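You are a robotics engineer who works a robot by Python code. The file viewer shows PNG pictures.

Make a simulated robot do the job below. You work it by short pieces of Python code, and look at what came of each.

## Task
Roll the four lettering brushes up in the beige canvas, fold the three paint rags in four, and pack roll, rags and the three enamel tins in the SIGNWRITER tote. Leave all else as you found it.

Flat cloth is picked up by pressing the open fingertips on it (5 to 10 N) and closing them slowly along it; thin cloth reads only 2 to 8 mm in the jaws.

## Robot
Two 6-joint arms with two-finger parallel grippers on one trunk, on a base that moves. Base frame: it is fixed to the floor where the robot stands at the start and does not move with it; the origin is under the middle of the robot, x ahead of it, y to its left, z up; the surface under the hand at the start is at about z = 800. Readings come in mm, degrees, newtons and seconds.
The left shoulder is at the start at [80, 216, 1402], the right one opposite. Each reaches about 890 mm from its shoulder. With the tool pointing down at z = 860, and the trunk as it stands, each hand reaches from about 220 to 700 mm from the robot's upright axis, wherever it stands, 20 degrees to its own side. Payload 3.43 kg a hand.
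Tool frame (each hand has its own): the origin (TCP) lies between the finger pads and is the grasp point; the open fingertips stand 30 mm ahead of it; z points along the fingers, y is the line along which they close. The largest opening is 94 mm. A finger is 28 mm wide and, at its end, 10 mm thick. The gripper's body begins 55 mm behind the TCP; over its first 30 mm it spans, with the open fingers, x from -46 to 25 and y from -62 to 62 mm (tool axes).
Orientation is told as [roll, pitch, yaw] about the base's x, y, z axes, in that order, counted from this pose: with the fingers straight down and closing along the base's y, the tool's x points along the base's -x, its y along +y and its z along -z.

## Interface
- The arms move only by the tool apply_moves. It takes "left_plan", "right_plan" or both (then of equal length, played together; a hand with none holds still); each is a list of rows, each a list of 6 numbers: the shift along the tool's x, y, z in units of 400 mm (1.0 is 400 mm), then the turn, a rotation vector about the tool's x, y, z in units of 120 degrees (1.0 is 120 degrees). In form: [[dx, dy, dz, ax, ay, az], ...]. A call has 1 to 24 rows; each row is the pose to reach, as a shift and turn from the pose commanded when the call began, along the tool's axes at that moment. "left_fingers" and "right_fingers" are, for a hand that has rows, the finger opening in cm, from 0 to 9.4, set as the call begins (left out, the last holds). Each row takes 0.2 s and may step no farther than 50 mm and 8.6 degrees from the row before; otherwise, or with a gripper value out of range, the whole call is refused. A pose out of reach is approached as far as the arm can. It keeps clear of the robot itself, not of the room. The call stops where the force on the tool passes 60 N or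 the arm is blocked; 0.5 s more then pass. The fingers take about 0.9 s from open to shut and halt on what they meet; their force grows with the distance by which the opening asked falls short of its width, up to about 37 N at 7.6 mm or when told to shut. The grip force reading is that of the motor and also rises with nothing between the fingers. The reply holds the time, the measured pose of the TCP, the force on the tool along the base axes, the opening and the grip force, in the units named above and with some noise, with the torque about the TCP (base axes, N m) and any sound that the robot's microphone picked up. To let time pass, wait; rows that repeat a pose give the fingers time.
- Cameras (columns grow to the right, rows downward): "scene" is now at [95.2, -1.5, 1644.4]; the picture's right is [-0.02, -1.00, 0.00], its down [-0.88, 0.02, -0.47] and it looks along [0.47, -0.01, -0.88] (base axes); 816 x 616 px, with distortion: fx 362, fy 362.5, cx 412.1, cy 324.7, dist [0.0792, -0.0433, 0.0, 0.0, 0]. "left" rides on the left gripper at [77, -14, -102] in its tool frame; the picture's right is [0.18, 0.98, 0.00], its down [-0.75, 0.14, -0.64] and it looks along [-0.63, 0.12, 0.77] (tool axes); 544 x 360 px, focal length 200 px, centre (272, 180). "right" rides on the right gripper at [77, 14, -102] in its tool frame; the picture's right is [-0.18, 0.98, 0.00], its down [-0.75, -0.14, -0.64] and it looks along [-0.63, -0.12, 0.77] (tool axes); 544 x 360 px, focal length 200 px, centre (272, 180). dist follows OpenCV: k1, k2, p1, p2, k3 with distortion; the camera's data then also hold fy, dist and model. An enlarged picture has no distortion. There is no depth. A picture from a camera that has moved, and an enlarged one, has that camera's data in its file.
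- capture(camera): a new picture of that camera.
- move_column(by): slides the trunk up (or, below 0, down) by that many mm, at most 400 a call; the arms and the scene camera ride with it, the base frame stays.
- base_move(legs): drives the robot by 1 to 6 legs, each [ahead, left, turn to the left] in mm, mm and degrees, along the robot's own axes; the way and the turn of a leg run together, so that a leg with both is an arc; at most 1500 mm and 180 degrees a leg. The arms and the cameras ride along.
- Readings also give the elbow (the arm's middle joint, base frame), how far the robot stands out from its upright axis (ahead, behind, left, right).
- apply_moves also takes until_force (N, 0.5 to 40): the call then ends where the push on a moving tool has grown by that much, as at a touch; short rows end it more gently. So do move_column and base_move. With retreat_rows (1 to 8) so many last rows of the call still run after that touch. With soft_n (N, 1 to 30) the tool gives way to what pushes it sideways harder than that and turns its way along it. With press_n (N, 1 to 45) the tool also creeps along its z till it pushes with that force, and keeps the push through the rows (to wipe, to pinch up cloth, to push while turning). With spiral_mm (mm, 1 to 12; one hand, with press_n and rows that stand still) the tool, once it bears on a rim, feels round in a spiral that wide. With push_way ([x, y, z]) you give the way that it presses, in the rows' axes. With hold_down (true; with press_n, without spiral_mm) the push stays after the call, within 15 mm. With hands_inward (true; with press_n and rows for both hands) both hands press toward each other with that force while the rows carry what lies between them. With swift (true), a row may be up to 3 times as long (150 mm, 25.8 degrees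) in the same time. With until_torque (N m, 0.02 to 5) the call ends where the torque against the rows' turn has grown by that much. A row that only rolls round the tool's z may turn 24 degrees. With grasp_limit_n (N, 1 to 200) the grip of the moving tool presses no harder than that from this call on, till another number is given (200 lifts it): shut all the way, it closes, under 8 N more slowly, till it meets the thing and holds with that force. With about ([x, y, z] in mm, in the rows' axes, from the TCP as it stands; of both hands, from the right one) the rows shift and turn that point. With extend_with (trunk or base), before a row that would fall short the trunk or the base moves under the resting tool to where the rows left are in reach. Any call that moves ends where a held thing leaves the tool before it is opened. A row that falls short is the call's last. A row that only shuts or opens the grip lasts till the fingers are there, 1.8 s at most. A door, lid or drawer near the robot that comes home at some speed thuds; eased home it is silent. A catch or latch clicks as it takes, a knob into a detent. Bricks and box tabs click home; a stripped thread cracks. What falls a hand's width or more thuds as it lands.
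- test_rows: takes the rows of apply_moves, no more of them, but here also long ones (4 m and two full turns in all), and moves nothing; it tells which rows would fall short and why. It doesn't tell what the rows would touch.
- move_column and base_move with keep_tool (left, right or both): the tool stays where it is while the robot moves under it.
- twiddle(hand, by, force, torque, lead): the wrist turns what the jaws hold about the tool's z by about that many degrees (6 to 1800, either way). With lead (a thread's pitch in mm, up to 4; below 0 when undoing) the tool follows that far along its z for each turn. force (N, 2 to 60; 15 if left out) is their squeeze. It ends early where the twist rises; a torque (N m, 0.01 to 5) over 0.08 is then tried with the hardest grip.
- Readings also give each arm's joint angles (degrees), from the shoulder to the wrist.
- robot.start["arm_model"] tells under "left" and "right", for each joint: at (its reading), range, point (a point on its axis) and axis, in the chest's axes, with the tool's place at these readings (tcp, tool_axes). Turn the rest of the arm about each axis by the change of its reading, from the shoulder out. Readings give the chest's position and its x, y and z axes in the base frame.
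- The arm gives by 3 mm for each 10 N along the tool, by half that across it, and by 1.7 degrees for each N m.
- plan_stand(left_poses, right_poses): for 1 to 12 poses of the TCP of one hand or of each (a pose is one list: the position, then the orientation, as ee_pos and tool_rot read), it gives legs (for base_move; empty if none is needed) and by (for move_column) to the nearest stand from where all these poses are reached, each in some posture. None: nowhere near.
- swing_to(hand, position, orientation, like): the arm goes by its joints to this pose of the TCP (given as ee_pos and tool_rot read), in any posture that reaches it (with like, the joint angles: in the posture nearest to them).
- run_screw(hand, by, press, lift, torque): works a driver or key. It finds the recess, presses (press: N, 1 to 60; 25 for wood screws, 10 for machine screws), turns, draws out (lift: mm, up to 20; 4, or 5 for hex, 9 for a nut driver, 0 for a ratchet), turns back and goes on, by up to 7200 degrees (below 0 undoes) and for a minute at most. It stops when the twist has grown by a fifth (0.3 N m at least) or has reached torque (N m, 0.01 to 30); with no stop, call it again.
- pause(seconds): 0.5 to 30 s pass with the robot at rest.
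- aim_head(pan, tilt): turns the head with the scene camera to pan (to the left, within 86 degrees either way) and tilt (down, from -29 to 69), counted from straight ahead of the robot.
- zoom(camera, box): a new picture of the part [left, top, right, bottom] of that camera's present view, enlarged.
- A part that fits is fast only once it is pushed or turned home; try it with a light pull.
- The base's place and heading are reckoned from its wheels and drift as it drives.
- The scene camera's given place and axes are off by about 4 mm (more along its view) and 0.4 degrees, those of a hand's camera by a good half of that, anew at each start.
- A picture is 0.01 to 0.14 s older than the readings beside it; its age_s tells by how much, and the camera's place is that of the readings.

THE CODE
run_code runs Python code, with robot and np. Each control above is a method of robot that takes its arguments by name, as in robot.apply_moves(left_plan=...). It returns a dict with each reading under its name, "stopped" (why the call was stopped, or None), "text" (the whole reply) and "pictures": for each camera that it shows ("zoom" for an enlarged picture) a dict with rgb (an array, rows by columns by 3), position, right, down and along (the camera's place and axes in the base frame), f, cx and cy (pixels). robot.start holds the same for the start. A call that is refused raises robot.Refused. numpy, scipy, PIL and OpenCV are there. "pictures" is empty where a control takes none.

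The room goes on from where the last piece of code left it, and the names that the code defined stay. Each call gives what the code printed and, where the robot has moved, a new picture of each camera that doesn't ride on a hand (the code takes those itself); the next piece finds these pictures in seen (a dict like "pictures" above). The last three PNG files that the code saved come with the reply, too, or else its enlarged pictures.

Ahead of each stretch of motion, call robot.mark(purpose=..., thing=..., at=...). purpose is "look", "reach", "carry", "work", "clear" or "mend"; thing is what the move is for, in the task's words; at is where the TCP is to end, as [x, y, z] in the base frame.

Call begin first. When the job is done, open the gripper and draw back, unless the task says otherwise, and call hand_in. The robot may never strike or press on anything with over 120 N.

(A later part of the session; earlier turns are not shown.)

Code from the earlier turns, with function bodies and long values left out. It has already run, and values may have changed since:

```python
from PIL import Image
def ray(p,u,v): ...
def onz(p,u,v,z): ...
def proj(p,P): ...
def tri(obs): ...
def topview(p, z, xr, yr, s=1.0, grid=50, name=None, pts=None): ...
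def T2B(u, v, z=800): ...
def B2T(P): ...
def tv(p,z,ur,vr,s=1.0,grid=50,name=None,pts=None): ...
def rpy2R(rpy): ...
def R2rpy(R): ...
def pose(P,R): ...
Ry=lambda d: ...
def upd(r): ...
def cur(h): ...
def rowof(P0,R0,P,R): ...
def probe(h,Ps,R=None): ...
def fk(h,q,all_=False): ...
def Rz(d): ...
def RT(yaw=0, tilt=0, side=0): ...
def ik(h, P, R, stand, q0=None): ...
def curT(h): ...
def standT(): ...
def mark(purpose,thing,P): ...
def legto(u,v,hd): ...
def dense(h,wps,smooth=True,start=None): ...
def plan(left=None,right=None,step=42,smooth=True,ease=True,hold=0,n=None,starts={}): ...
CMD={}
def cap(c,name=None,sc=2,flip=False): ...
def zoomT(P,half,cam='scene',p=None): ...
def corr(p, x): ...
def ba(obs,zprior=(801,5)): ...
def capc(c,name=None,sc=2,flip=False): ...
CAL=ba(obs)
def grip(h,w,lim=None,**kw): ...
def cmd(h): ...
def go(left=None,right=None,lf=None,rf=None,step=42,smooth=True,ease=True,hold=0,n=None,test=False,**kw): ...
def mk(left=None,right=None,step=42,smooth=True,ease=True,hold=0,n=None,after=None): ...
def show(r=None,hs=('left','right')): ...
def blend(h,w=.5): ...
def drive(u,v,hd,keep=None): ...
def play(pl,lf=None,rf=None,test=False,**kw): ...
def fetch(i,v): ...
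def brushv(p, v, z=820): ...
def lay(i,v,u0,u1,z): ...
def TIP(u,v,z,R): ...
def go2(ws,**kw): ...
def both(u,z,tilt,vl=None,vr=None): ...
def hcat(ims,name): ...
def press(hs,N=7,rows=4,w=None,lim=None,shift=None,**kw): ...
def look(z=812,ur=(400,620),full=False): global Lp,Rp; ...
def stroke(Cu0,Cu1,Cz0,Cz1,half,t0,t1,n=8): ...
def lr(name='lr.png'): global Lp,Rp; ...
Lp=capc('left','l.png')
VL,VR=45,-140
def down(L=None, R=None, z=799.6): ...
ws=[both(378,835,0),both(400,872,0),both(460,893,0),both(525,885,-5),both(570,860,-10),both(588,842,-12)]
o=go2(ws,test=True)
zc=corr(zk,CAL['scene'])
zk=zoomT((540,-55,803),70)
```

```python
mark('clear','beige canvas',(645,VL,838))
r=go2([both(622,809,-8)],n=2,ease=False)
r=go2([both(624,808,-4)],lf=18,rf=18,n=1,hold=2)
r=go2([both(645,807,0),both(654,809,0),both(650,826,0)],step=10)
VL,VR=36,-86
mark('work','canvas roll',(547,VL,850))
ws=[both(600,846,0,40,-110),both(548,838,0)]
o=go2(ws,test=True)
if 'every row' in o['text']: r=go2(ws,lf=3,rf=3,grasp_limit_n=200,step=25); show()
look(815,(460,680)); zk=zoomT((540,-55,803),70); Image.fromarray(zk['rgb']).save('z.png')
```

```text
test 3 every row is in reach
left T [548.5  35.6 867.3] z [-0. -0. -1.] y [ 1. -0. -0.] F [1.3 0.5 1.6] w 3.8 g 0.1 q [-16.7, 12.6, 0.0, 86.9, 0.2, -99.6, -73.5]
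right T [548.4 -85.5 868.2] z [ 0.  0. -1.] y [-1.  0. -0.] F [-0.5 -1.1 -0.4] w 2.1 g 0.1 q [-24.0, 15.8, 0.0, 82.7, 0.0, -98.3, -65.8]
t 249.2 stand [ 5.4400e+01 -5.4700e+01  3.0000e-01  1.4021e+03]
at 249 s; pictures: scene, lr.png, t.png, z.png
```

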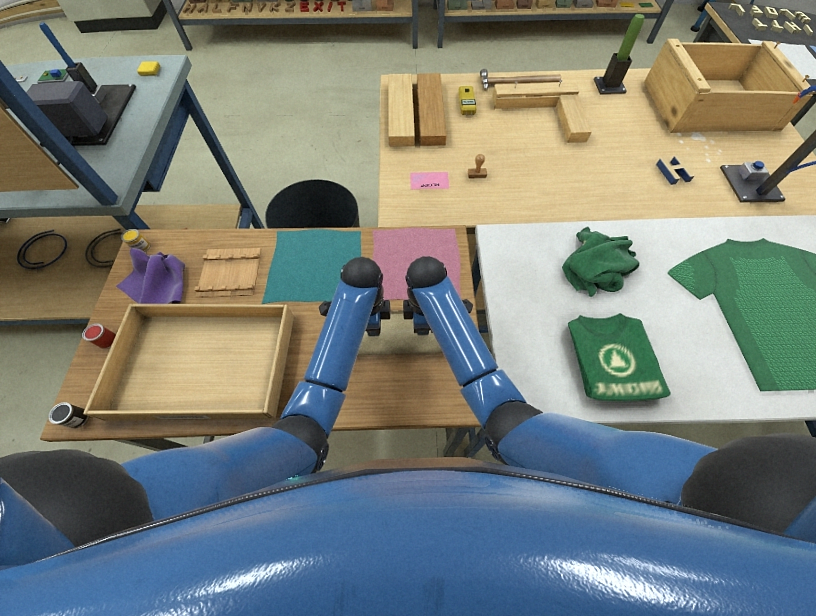

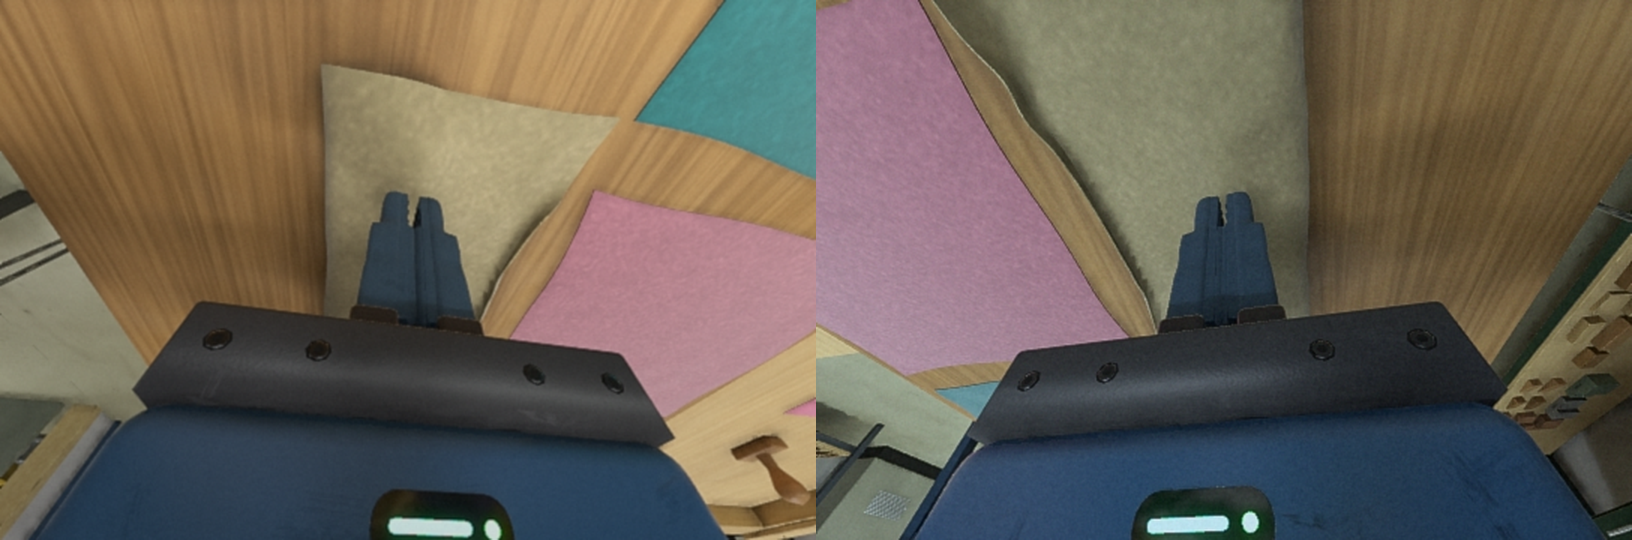

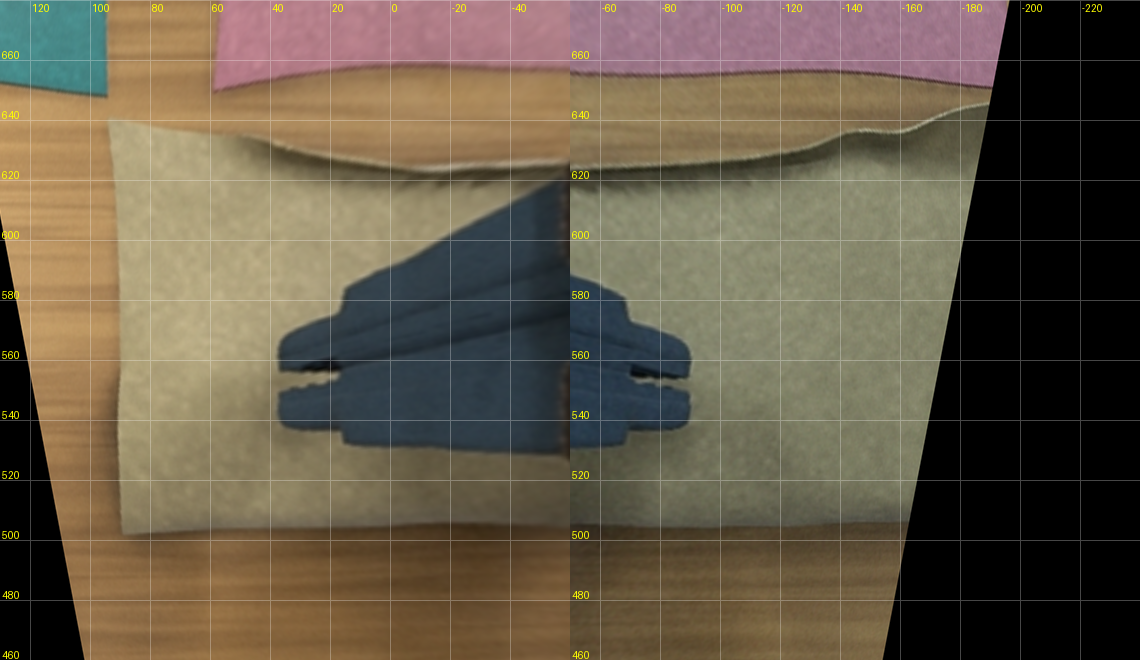

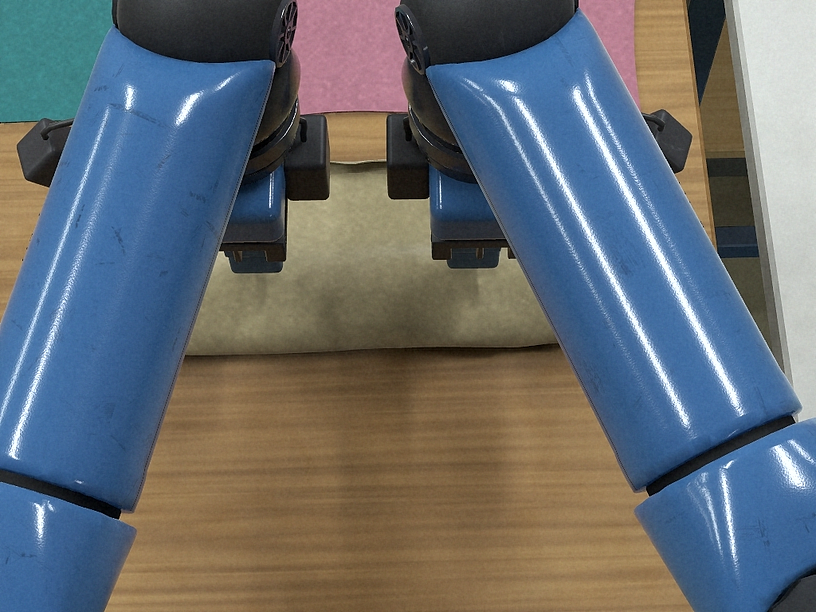

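```python
VL,VR=33,-87
r=go2([both(545,812,0)],n=10,ease=False,until_force=5); show()
lr()
```

```text
STOPPED stopped in row 10 (right hand): the force on the tool changed by as much as was asked; the commanded pose now lies on the row's line, as far along as the tool got
left T [544.7  33.5 844.2] z [ 0.01 -0.   -1.  ] y [ 1.   -0.    0.01] F [1.1 0.1 1.7] w 2.7 g 0.2 q [-17.2, 11.9, 0.0, 83.8, 0.1, -95.2, -73.1]
right T [545.1 -86.7 844.3] z [ 0.  0. -1.] y [-1.  0. -0.] F [-0.1 -0.8  0.8] w 2.1 g 0.0 q [-24.0, 15.3, 0.0, 79.0, 0.0, -94.2, -65.8]
t 252.0 stand [ 5.4400e+01 -5.4700e+01  3.0000e-01  1.4021e+03]
["stopped in row 10 (right hand): the force on the tool changed by as much as was asked; the commanded pose now lies on the row's line, as far along as the tool got"]
at 252 s; pictures: scene, lr.png
```

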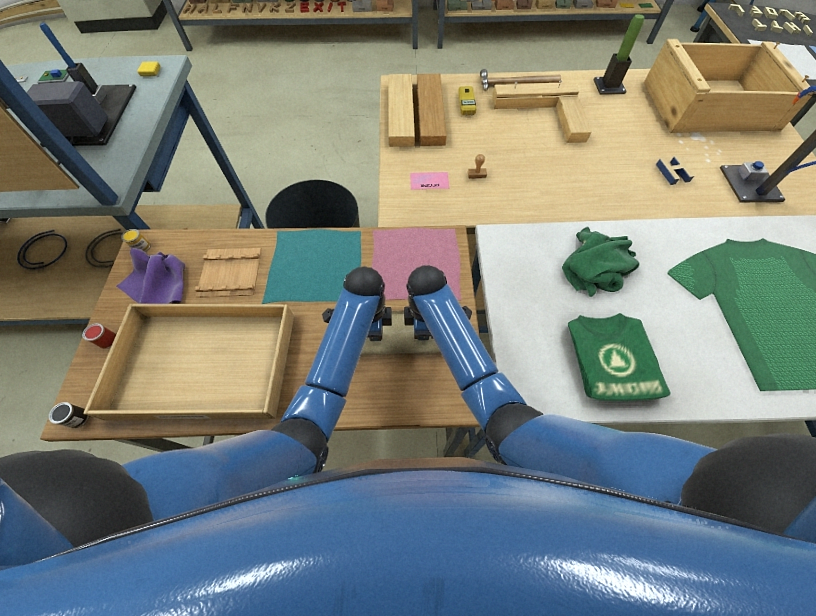

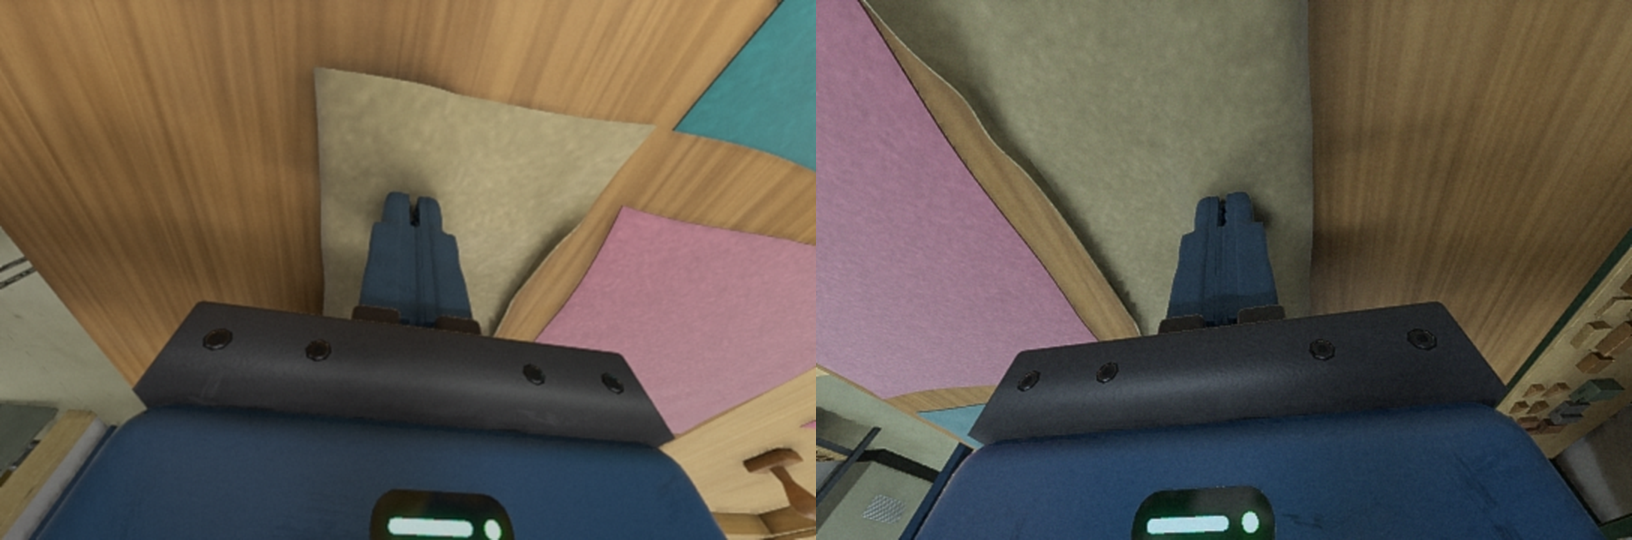

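```python
mark('work','canvas roll',(485,VL,842))
r=go2([both(545,813.2,0),both(513,812.4,0)],step=6,ease=False,smooth=False); show()
look(812,(440,660)); zk=zoomT((540,-55,803),70); Image.fromarray(zk['rgb']).save('z.png')
```

```text
left T [513.7  32.  844.1] z [ 0.    0.01 -1.  ] y [1.   0.01 0.  ] F [1.6 1.7 4.1] w 2.9 g 0.6 q [-18.8, 7.4, 0.0, 89.5, -0.3, -96.9, -71.0]
right T [514.  -86.8 844.1] z [ 0.   -0.01 -1.  ] y [-1.  0.  0.] F [ 1.  -1.6  4.1] w 2.2 g 0.8 q [-25.8, 10.8, 0.0, 85.2, -0.3, -96.0, -64.0]
t 253.8 stand [ 5.4400e+01 -5.4700e+01  3.0000e-01  1.4021e+03]
at 254 s; pictures: scene, lr.png, t.png, z.png
```

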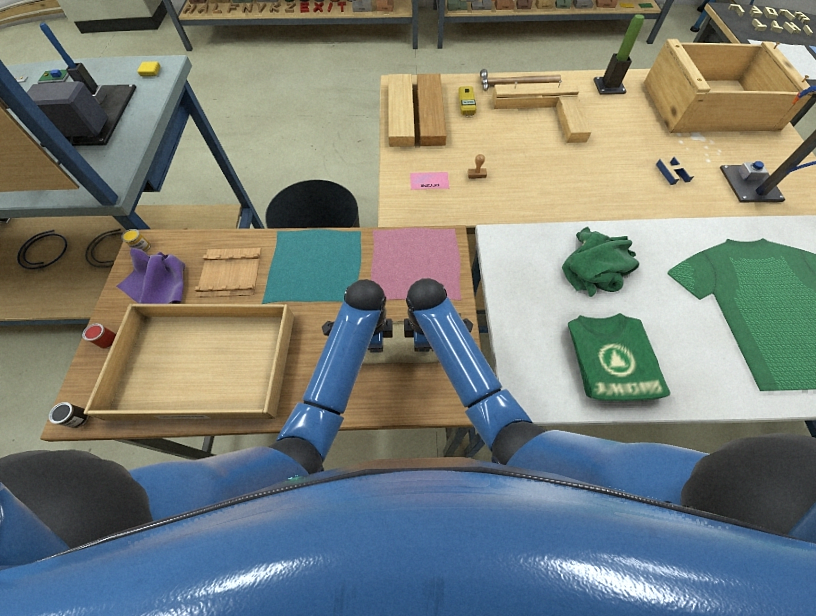

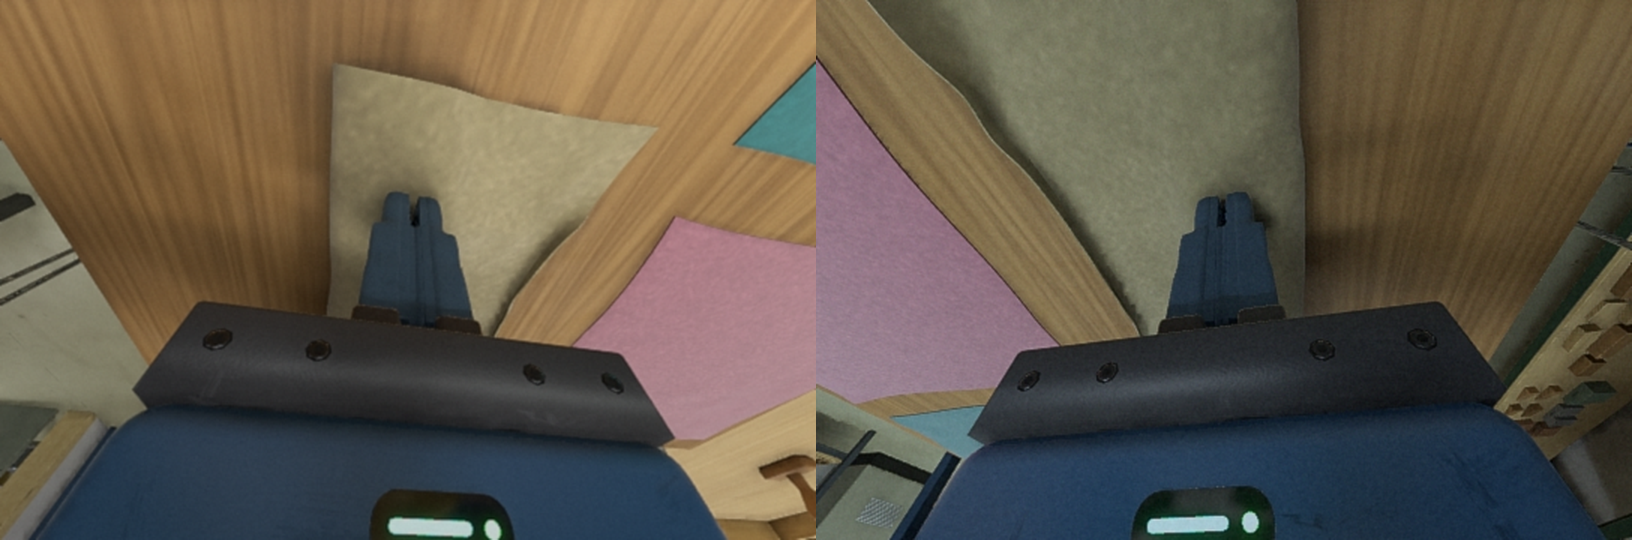

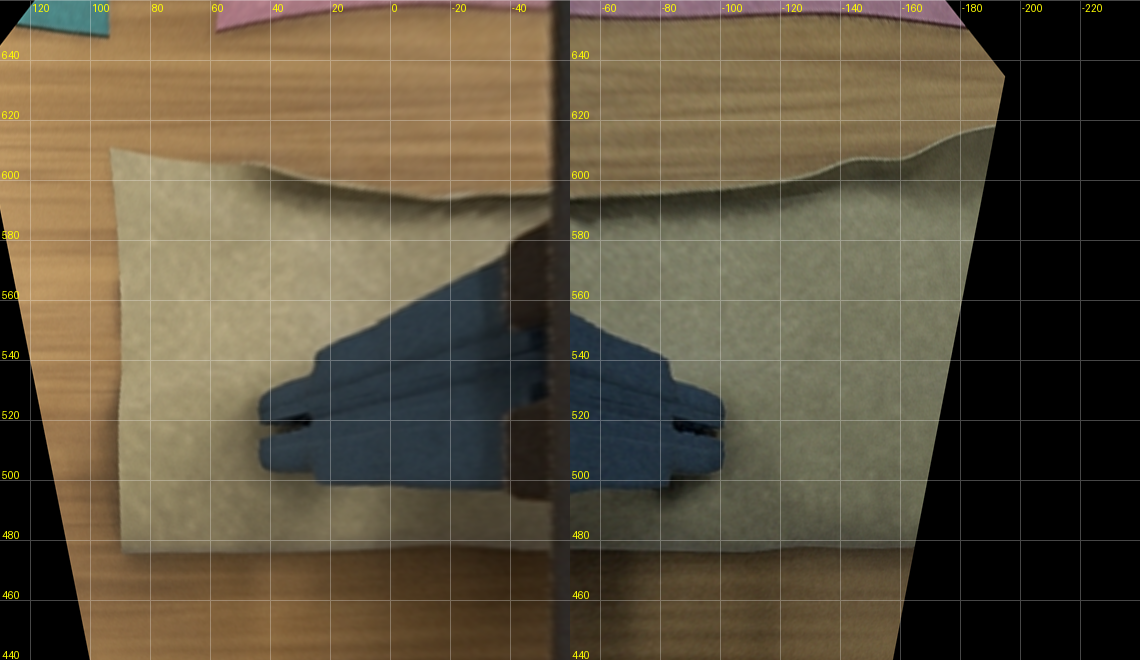

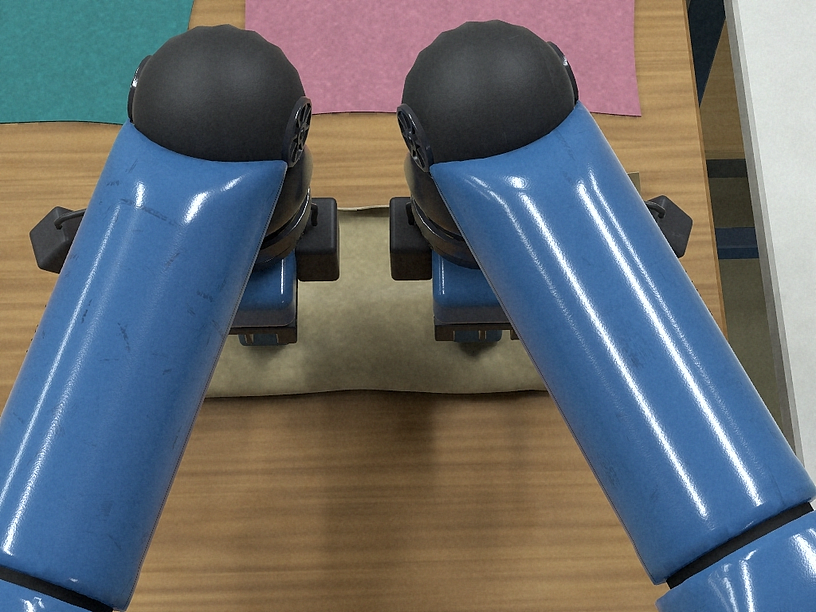

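```python
mark('reach','canvas roll',(503,-48,850))
Lw=[TIP(514,33,835,RT(-90)),TIP(508,-20,848,RT(-90)),TIP(504,-48,835,RT(-90))]
Rw=[TIP(514,-92,835,RT(90)),TIP(512,-170,856,RT(90)),TIP(510,-232,870,RT(90))]
o=go(Lw,Rw,test=True)
if 'every row' in o['text']: r=go(Lw,Rw,lf=70,rf=26,step=25); show()
look(810,(440,660)); zk=zoomT((540,-55,803),70); Image.fromarray(zk['rgb']).save('z.png')
```

```text
test 6 every row is in reach
left T [504.  -48.4 863.4] z [-0.01  0.01 -1.  ] y [ 1.    0.   -0.01] F [ 2.5  1.7 -0.1] w 69.8 g 0.0 q [-29.5, 11.4, 0.0, 87.7, -0.1, -99.6, -60.7]
right T [ 509.  -232.6  898.4] z [ 0.  0. -1.] y [-1. -0.  0.] F [-0.3 -0.2 -0.2] w 26.2 g 0.1 q [-5.7, 4.2, 0.0, 103.3, 0.0, -107.5, -84.1]
t 256.0 stand [ 5.4400e+01 -5.4700e+01  3.0000e-01  1.4021e+03]
at 256 s; pictures: scene, lr.png, t.png, z.png
```

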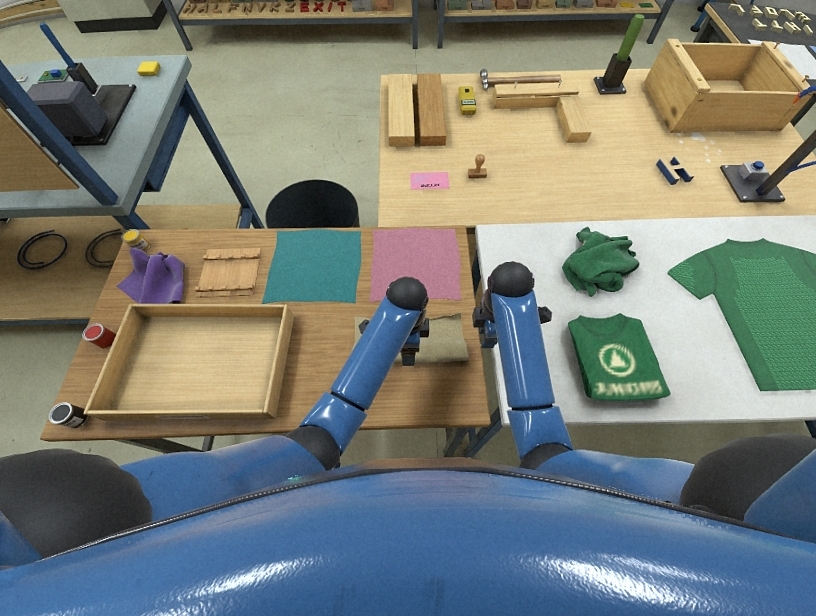

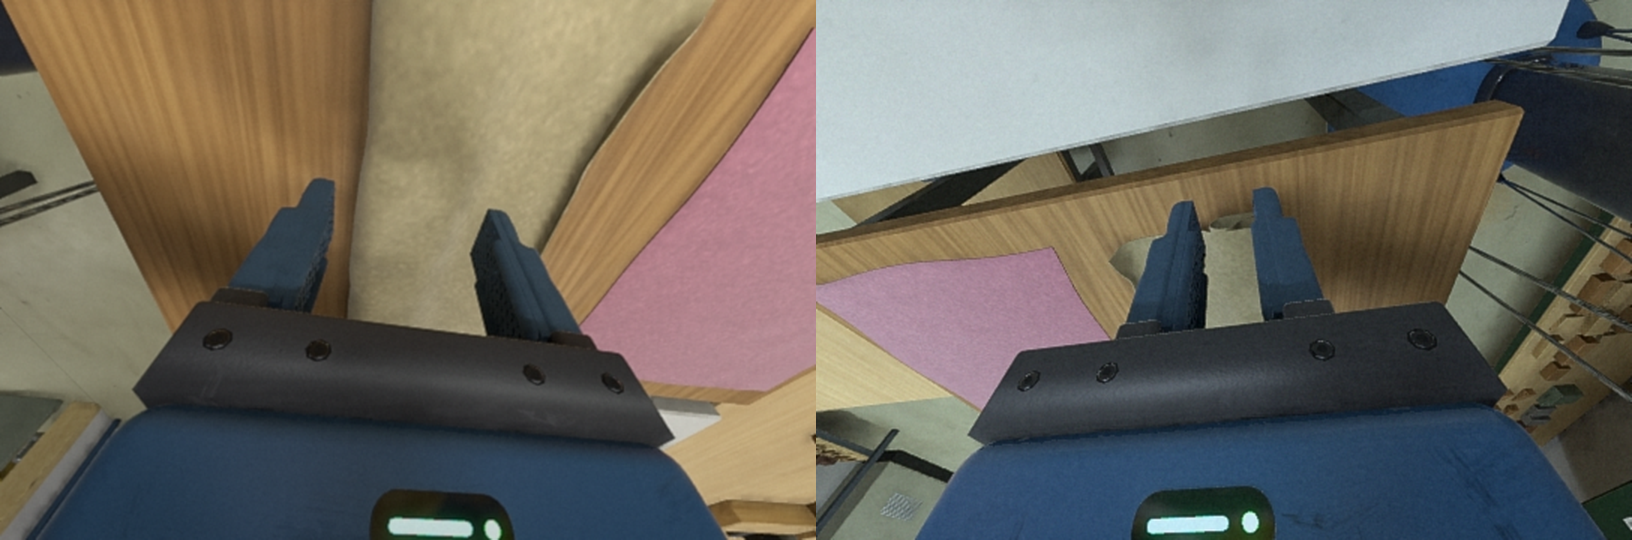

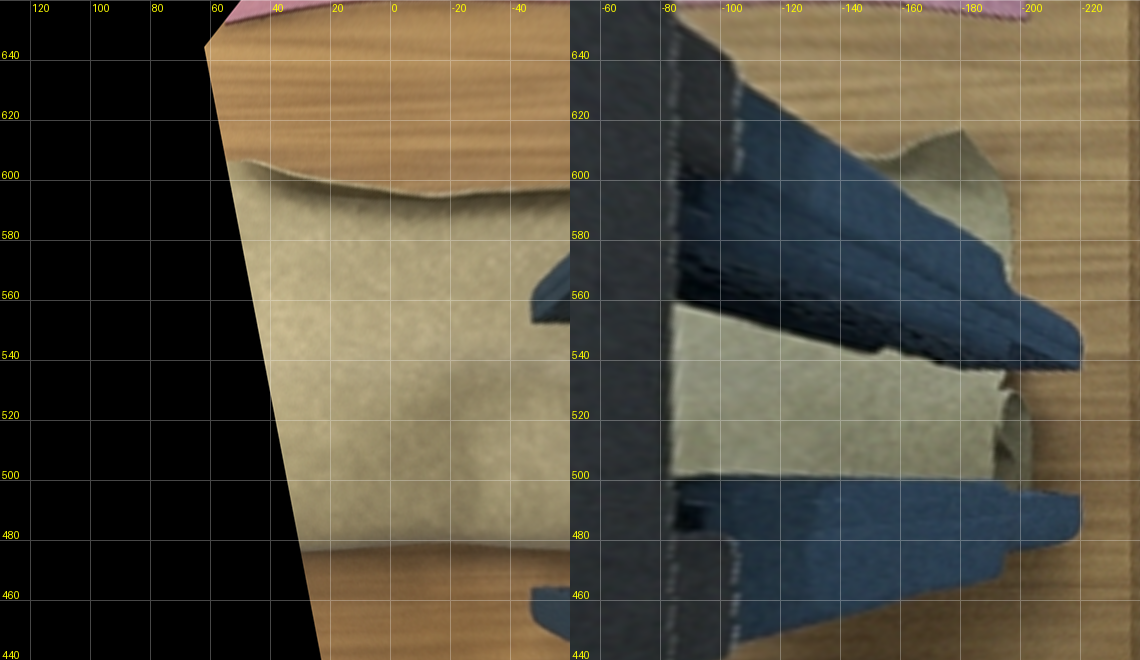

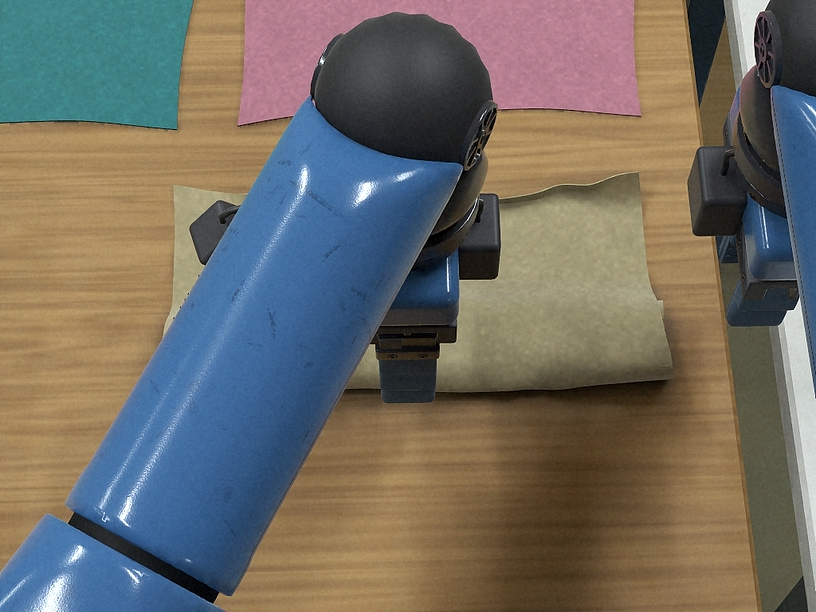

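```python
CMD['left']=None
r=go([TIP(504,-48,815,RT(-90)),TIP(504,-48,801.2,RT(-90))],step=7); show(hs=['left'])
r=go([TIP(504,-48,801.2,RT(-90))],n=1,hold=1,lf=56)
r=grip('left',0,7); show(hs=['left'])
r=upd(robot.pause(seconds=0.6)); show(hs=['left'])
lr(); zk=zoomT((540,-55,803),70); Image.fromarray(zk['rgb']).save('z.png')
```

```text
left T [503.9 -47.4 831.8] z [ 0.   -0.01 -1.  ] y [1. 0. 0.] F [-0.1  1.2  1.6] w 69.8 g 0.2 q [-29.2, 11.0, 0.0, 82.7, 0.1, -93.4, -61.0]
t 257.6 stand [ 5.4400e+01 -5.4700e+01  3.0000e-01  1.4021e+03]
left T [504.3 -47.5 831.2] z [-0.   -0.01 -1.  ] y [ 1. -0. -0.] F [-0.3  1.5  2.6] w 45.1 g 4.4 q [-29.1, 11.2, 0.0, 82.3, 0.3, -93.5, -61.1]
t 259.3 stand [ 5.4400e+01 -5.4700e+01  3.0000e-01  1.4021e+03]
left T [504.3 -47.5 831.2] z [-0.   -0.01 -1.  ] y [ 1. -0. -0.] F [-0.2  1.7  2.3] w 45.1 g 4.1 q [-29.1, 11.3, 0.0, 82.2, 0.3, -93.5, -61.1]
t 259.9 stand [ 5.4400e+01 -5.4700e+01  3.0000e-01  1.4021e+03]
at 260 s; pictures: scene, lr.png, z.png
```

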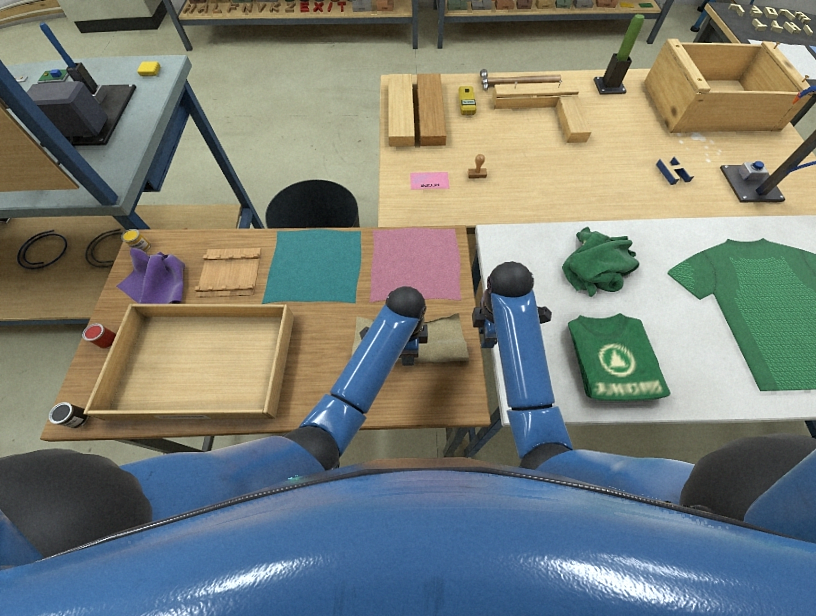

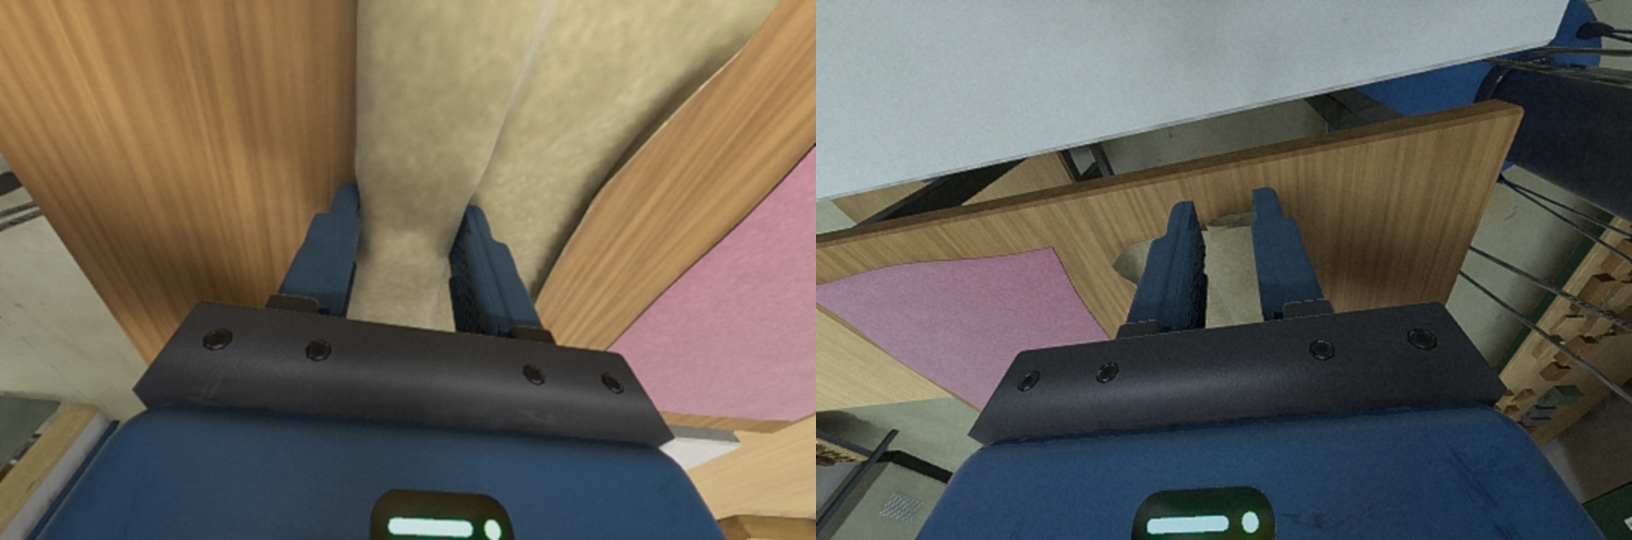

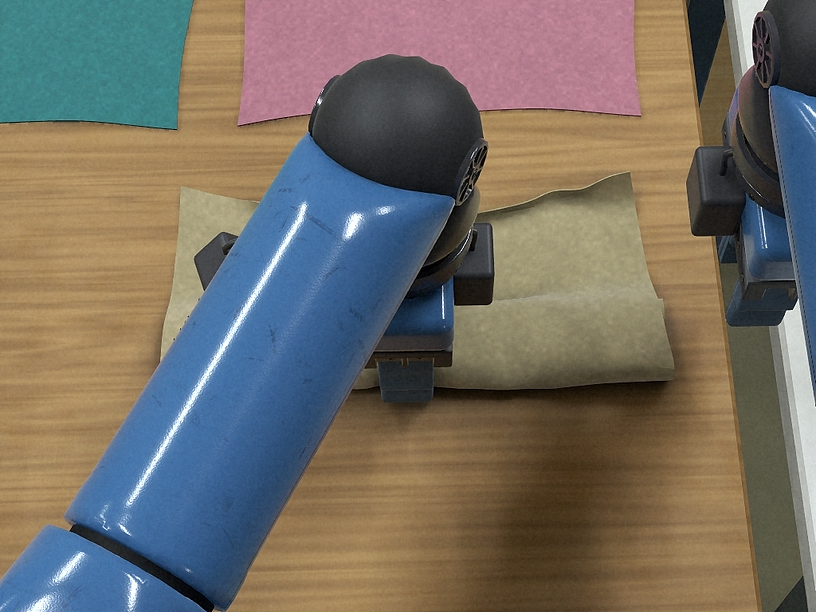

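```python
mark('work','canvas roll',(420,-48,835))
r=go([TIP(504,-48,801.2,RT(-90))],n=1,hold=1,lf=0,grasp_limit_n=10)
r=go([TIP(502,-48,817,RT(-90))],step=4); show(hs=['left'])
lr(); zk=zoomT((540,-55,803),70); Image.fromarray(zk['rgb']).save('z.png')
```

```text
left T [502.1 -48.2 846.4] z [-0.  0. -1.] y [ 1.  0. -0.] F [-0.3 -0.2  0.9] w 44.7 g 9.7 q [-29.6, 11.0, 0.0, 85.3, -0.1, -96.5, -60.7]
t 262.0 stand [ 5.4400e+01 -5.4700e+01  3.0000e-01  1.4021e+03]
at 262 s; pictures: scene, lr.png, z.png
```

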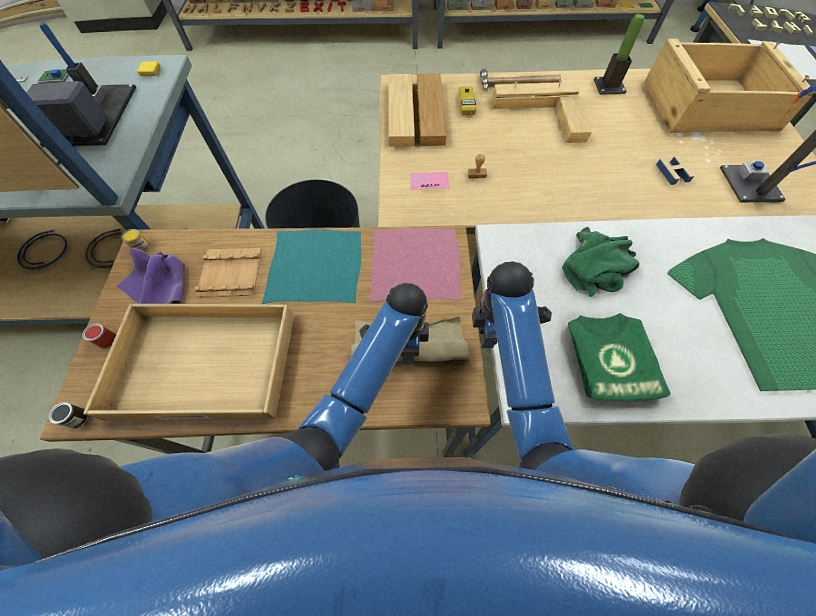

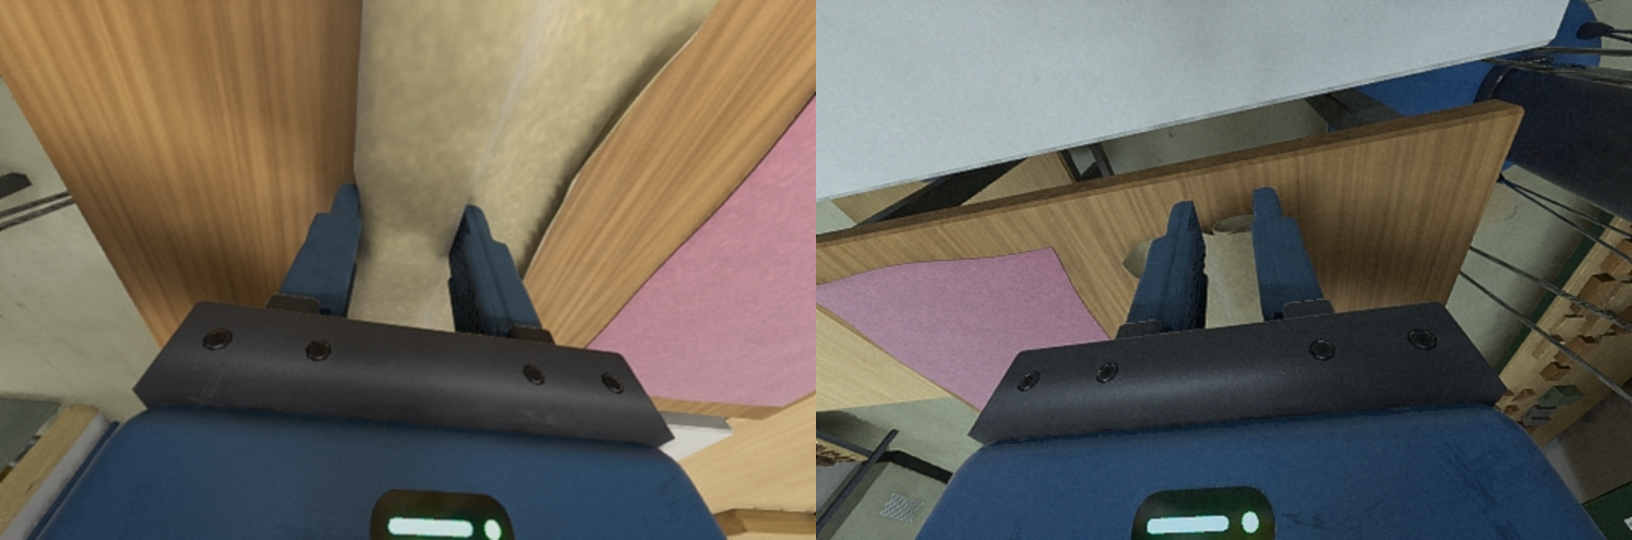

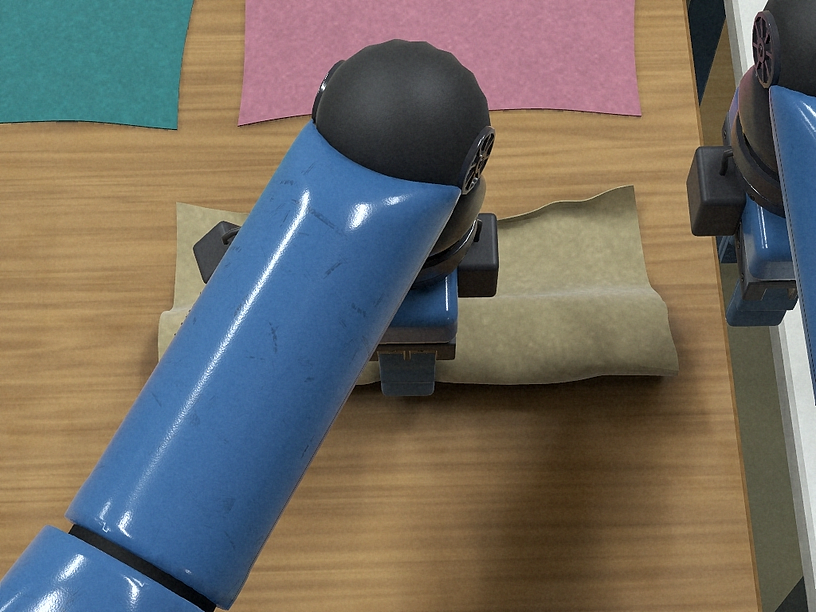

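```python
W=[TIP(450,-48,846,RT(-90)),TIP(395,-48,874,RT(-90)),TIP(368,-48,884,RT(-90))]
o=go(W,test=True)
r=go(W,step=16); show(hs=['left'])
lr(); zk=zoomT((420,-55,850),70); Image.fromarray(zk['rgb']).save('z.png')
```

```text
test 4 every row is in reach
left T [367.5 -47.6 914.1] z [ 0.   -0.01 -1.  ] y [ 1. -0.  0.] F [ 0.2 -0.8 -0.8] w 44.7 g 8.9 q [-41.4, -5.2, 0.0, 116.6, 0.2, -111.2, -48.7]
t 264.5 stand [ 5.4400e+01 -5.4700e+01  3.0000e-01  1.4021e+03]
at 266 s; pictures: scene, lr.png, z.png
```

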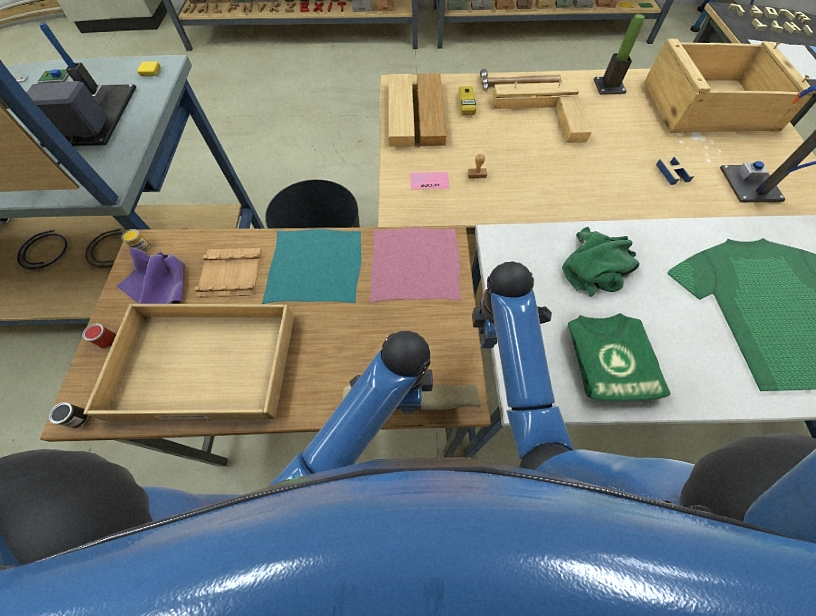

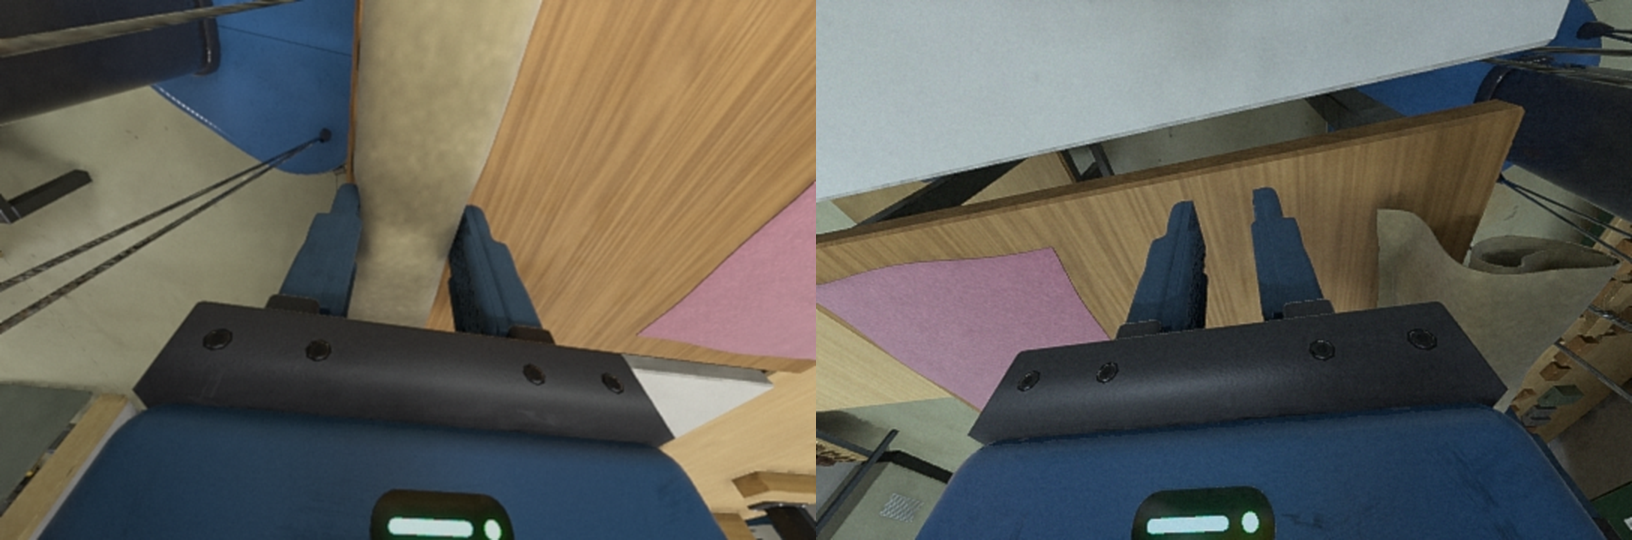

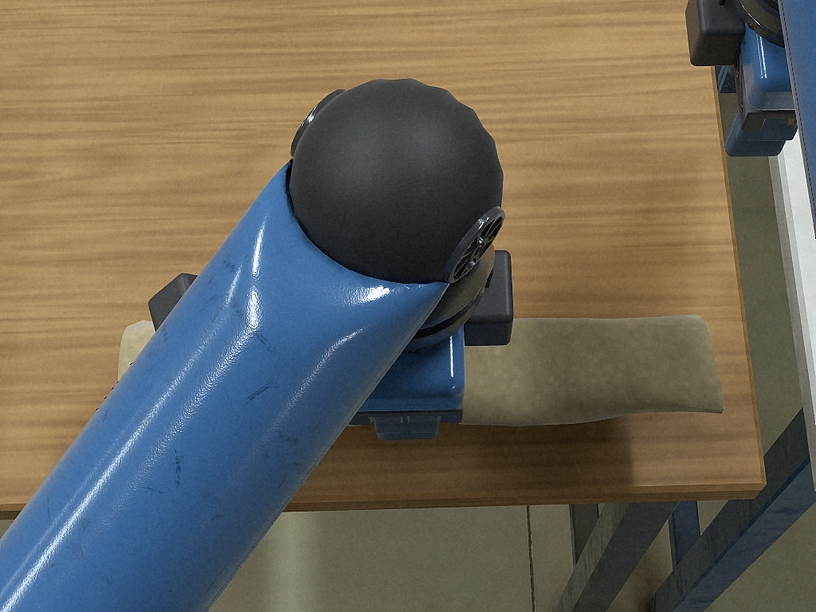

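```python
La,Ra=Lp,Rp
W=[TIP(380,-48,866,RT(-90)),TIP(410,-48,846,RT(-90)),TIP(440,-48,826,RT(-90)),TIP(462,-48,812,RT(-90))]
r=go(W,step=11); show(hs=['left'])
lr(); zk=zoomT((460,-55,820),70); Image.fromarray(zk['rgb']).save('z.png')
zb=robot.zoom(camera='right',box=[230,90,430,240])['pictures']['zoom']; Image.fromarray(zb['rgb']).save('z2.png')
```

```text
left T [462.4 -47.6 842.1] z [-0.   -0.01 -1.  ] y [ 1. -0. -0.] F [ 0.2 -0.9 -0.1] w 44.7 g 9.3 q [-32.1, 5.2, 0.0, 91.9, 0.3, -97.0, -58.0]
t 268.1 stand [ 5.4400e+01 -5.4700e+01  3.0000e-01  1.4021e+03]
at 268 s; pictures: scene, lr.png, z.png, z2.png
```

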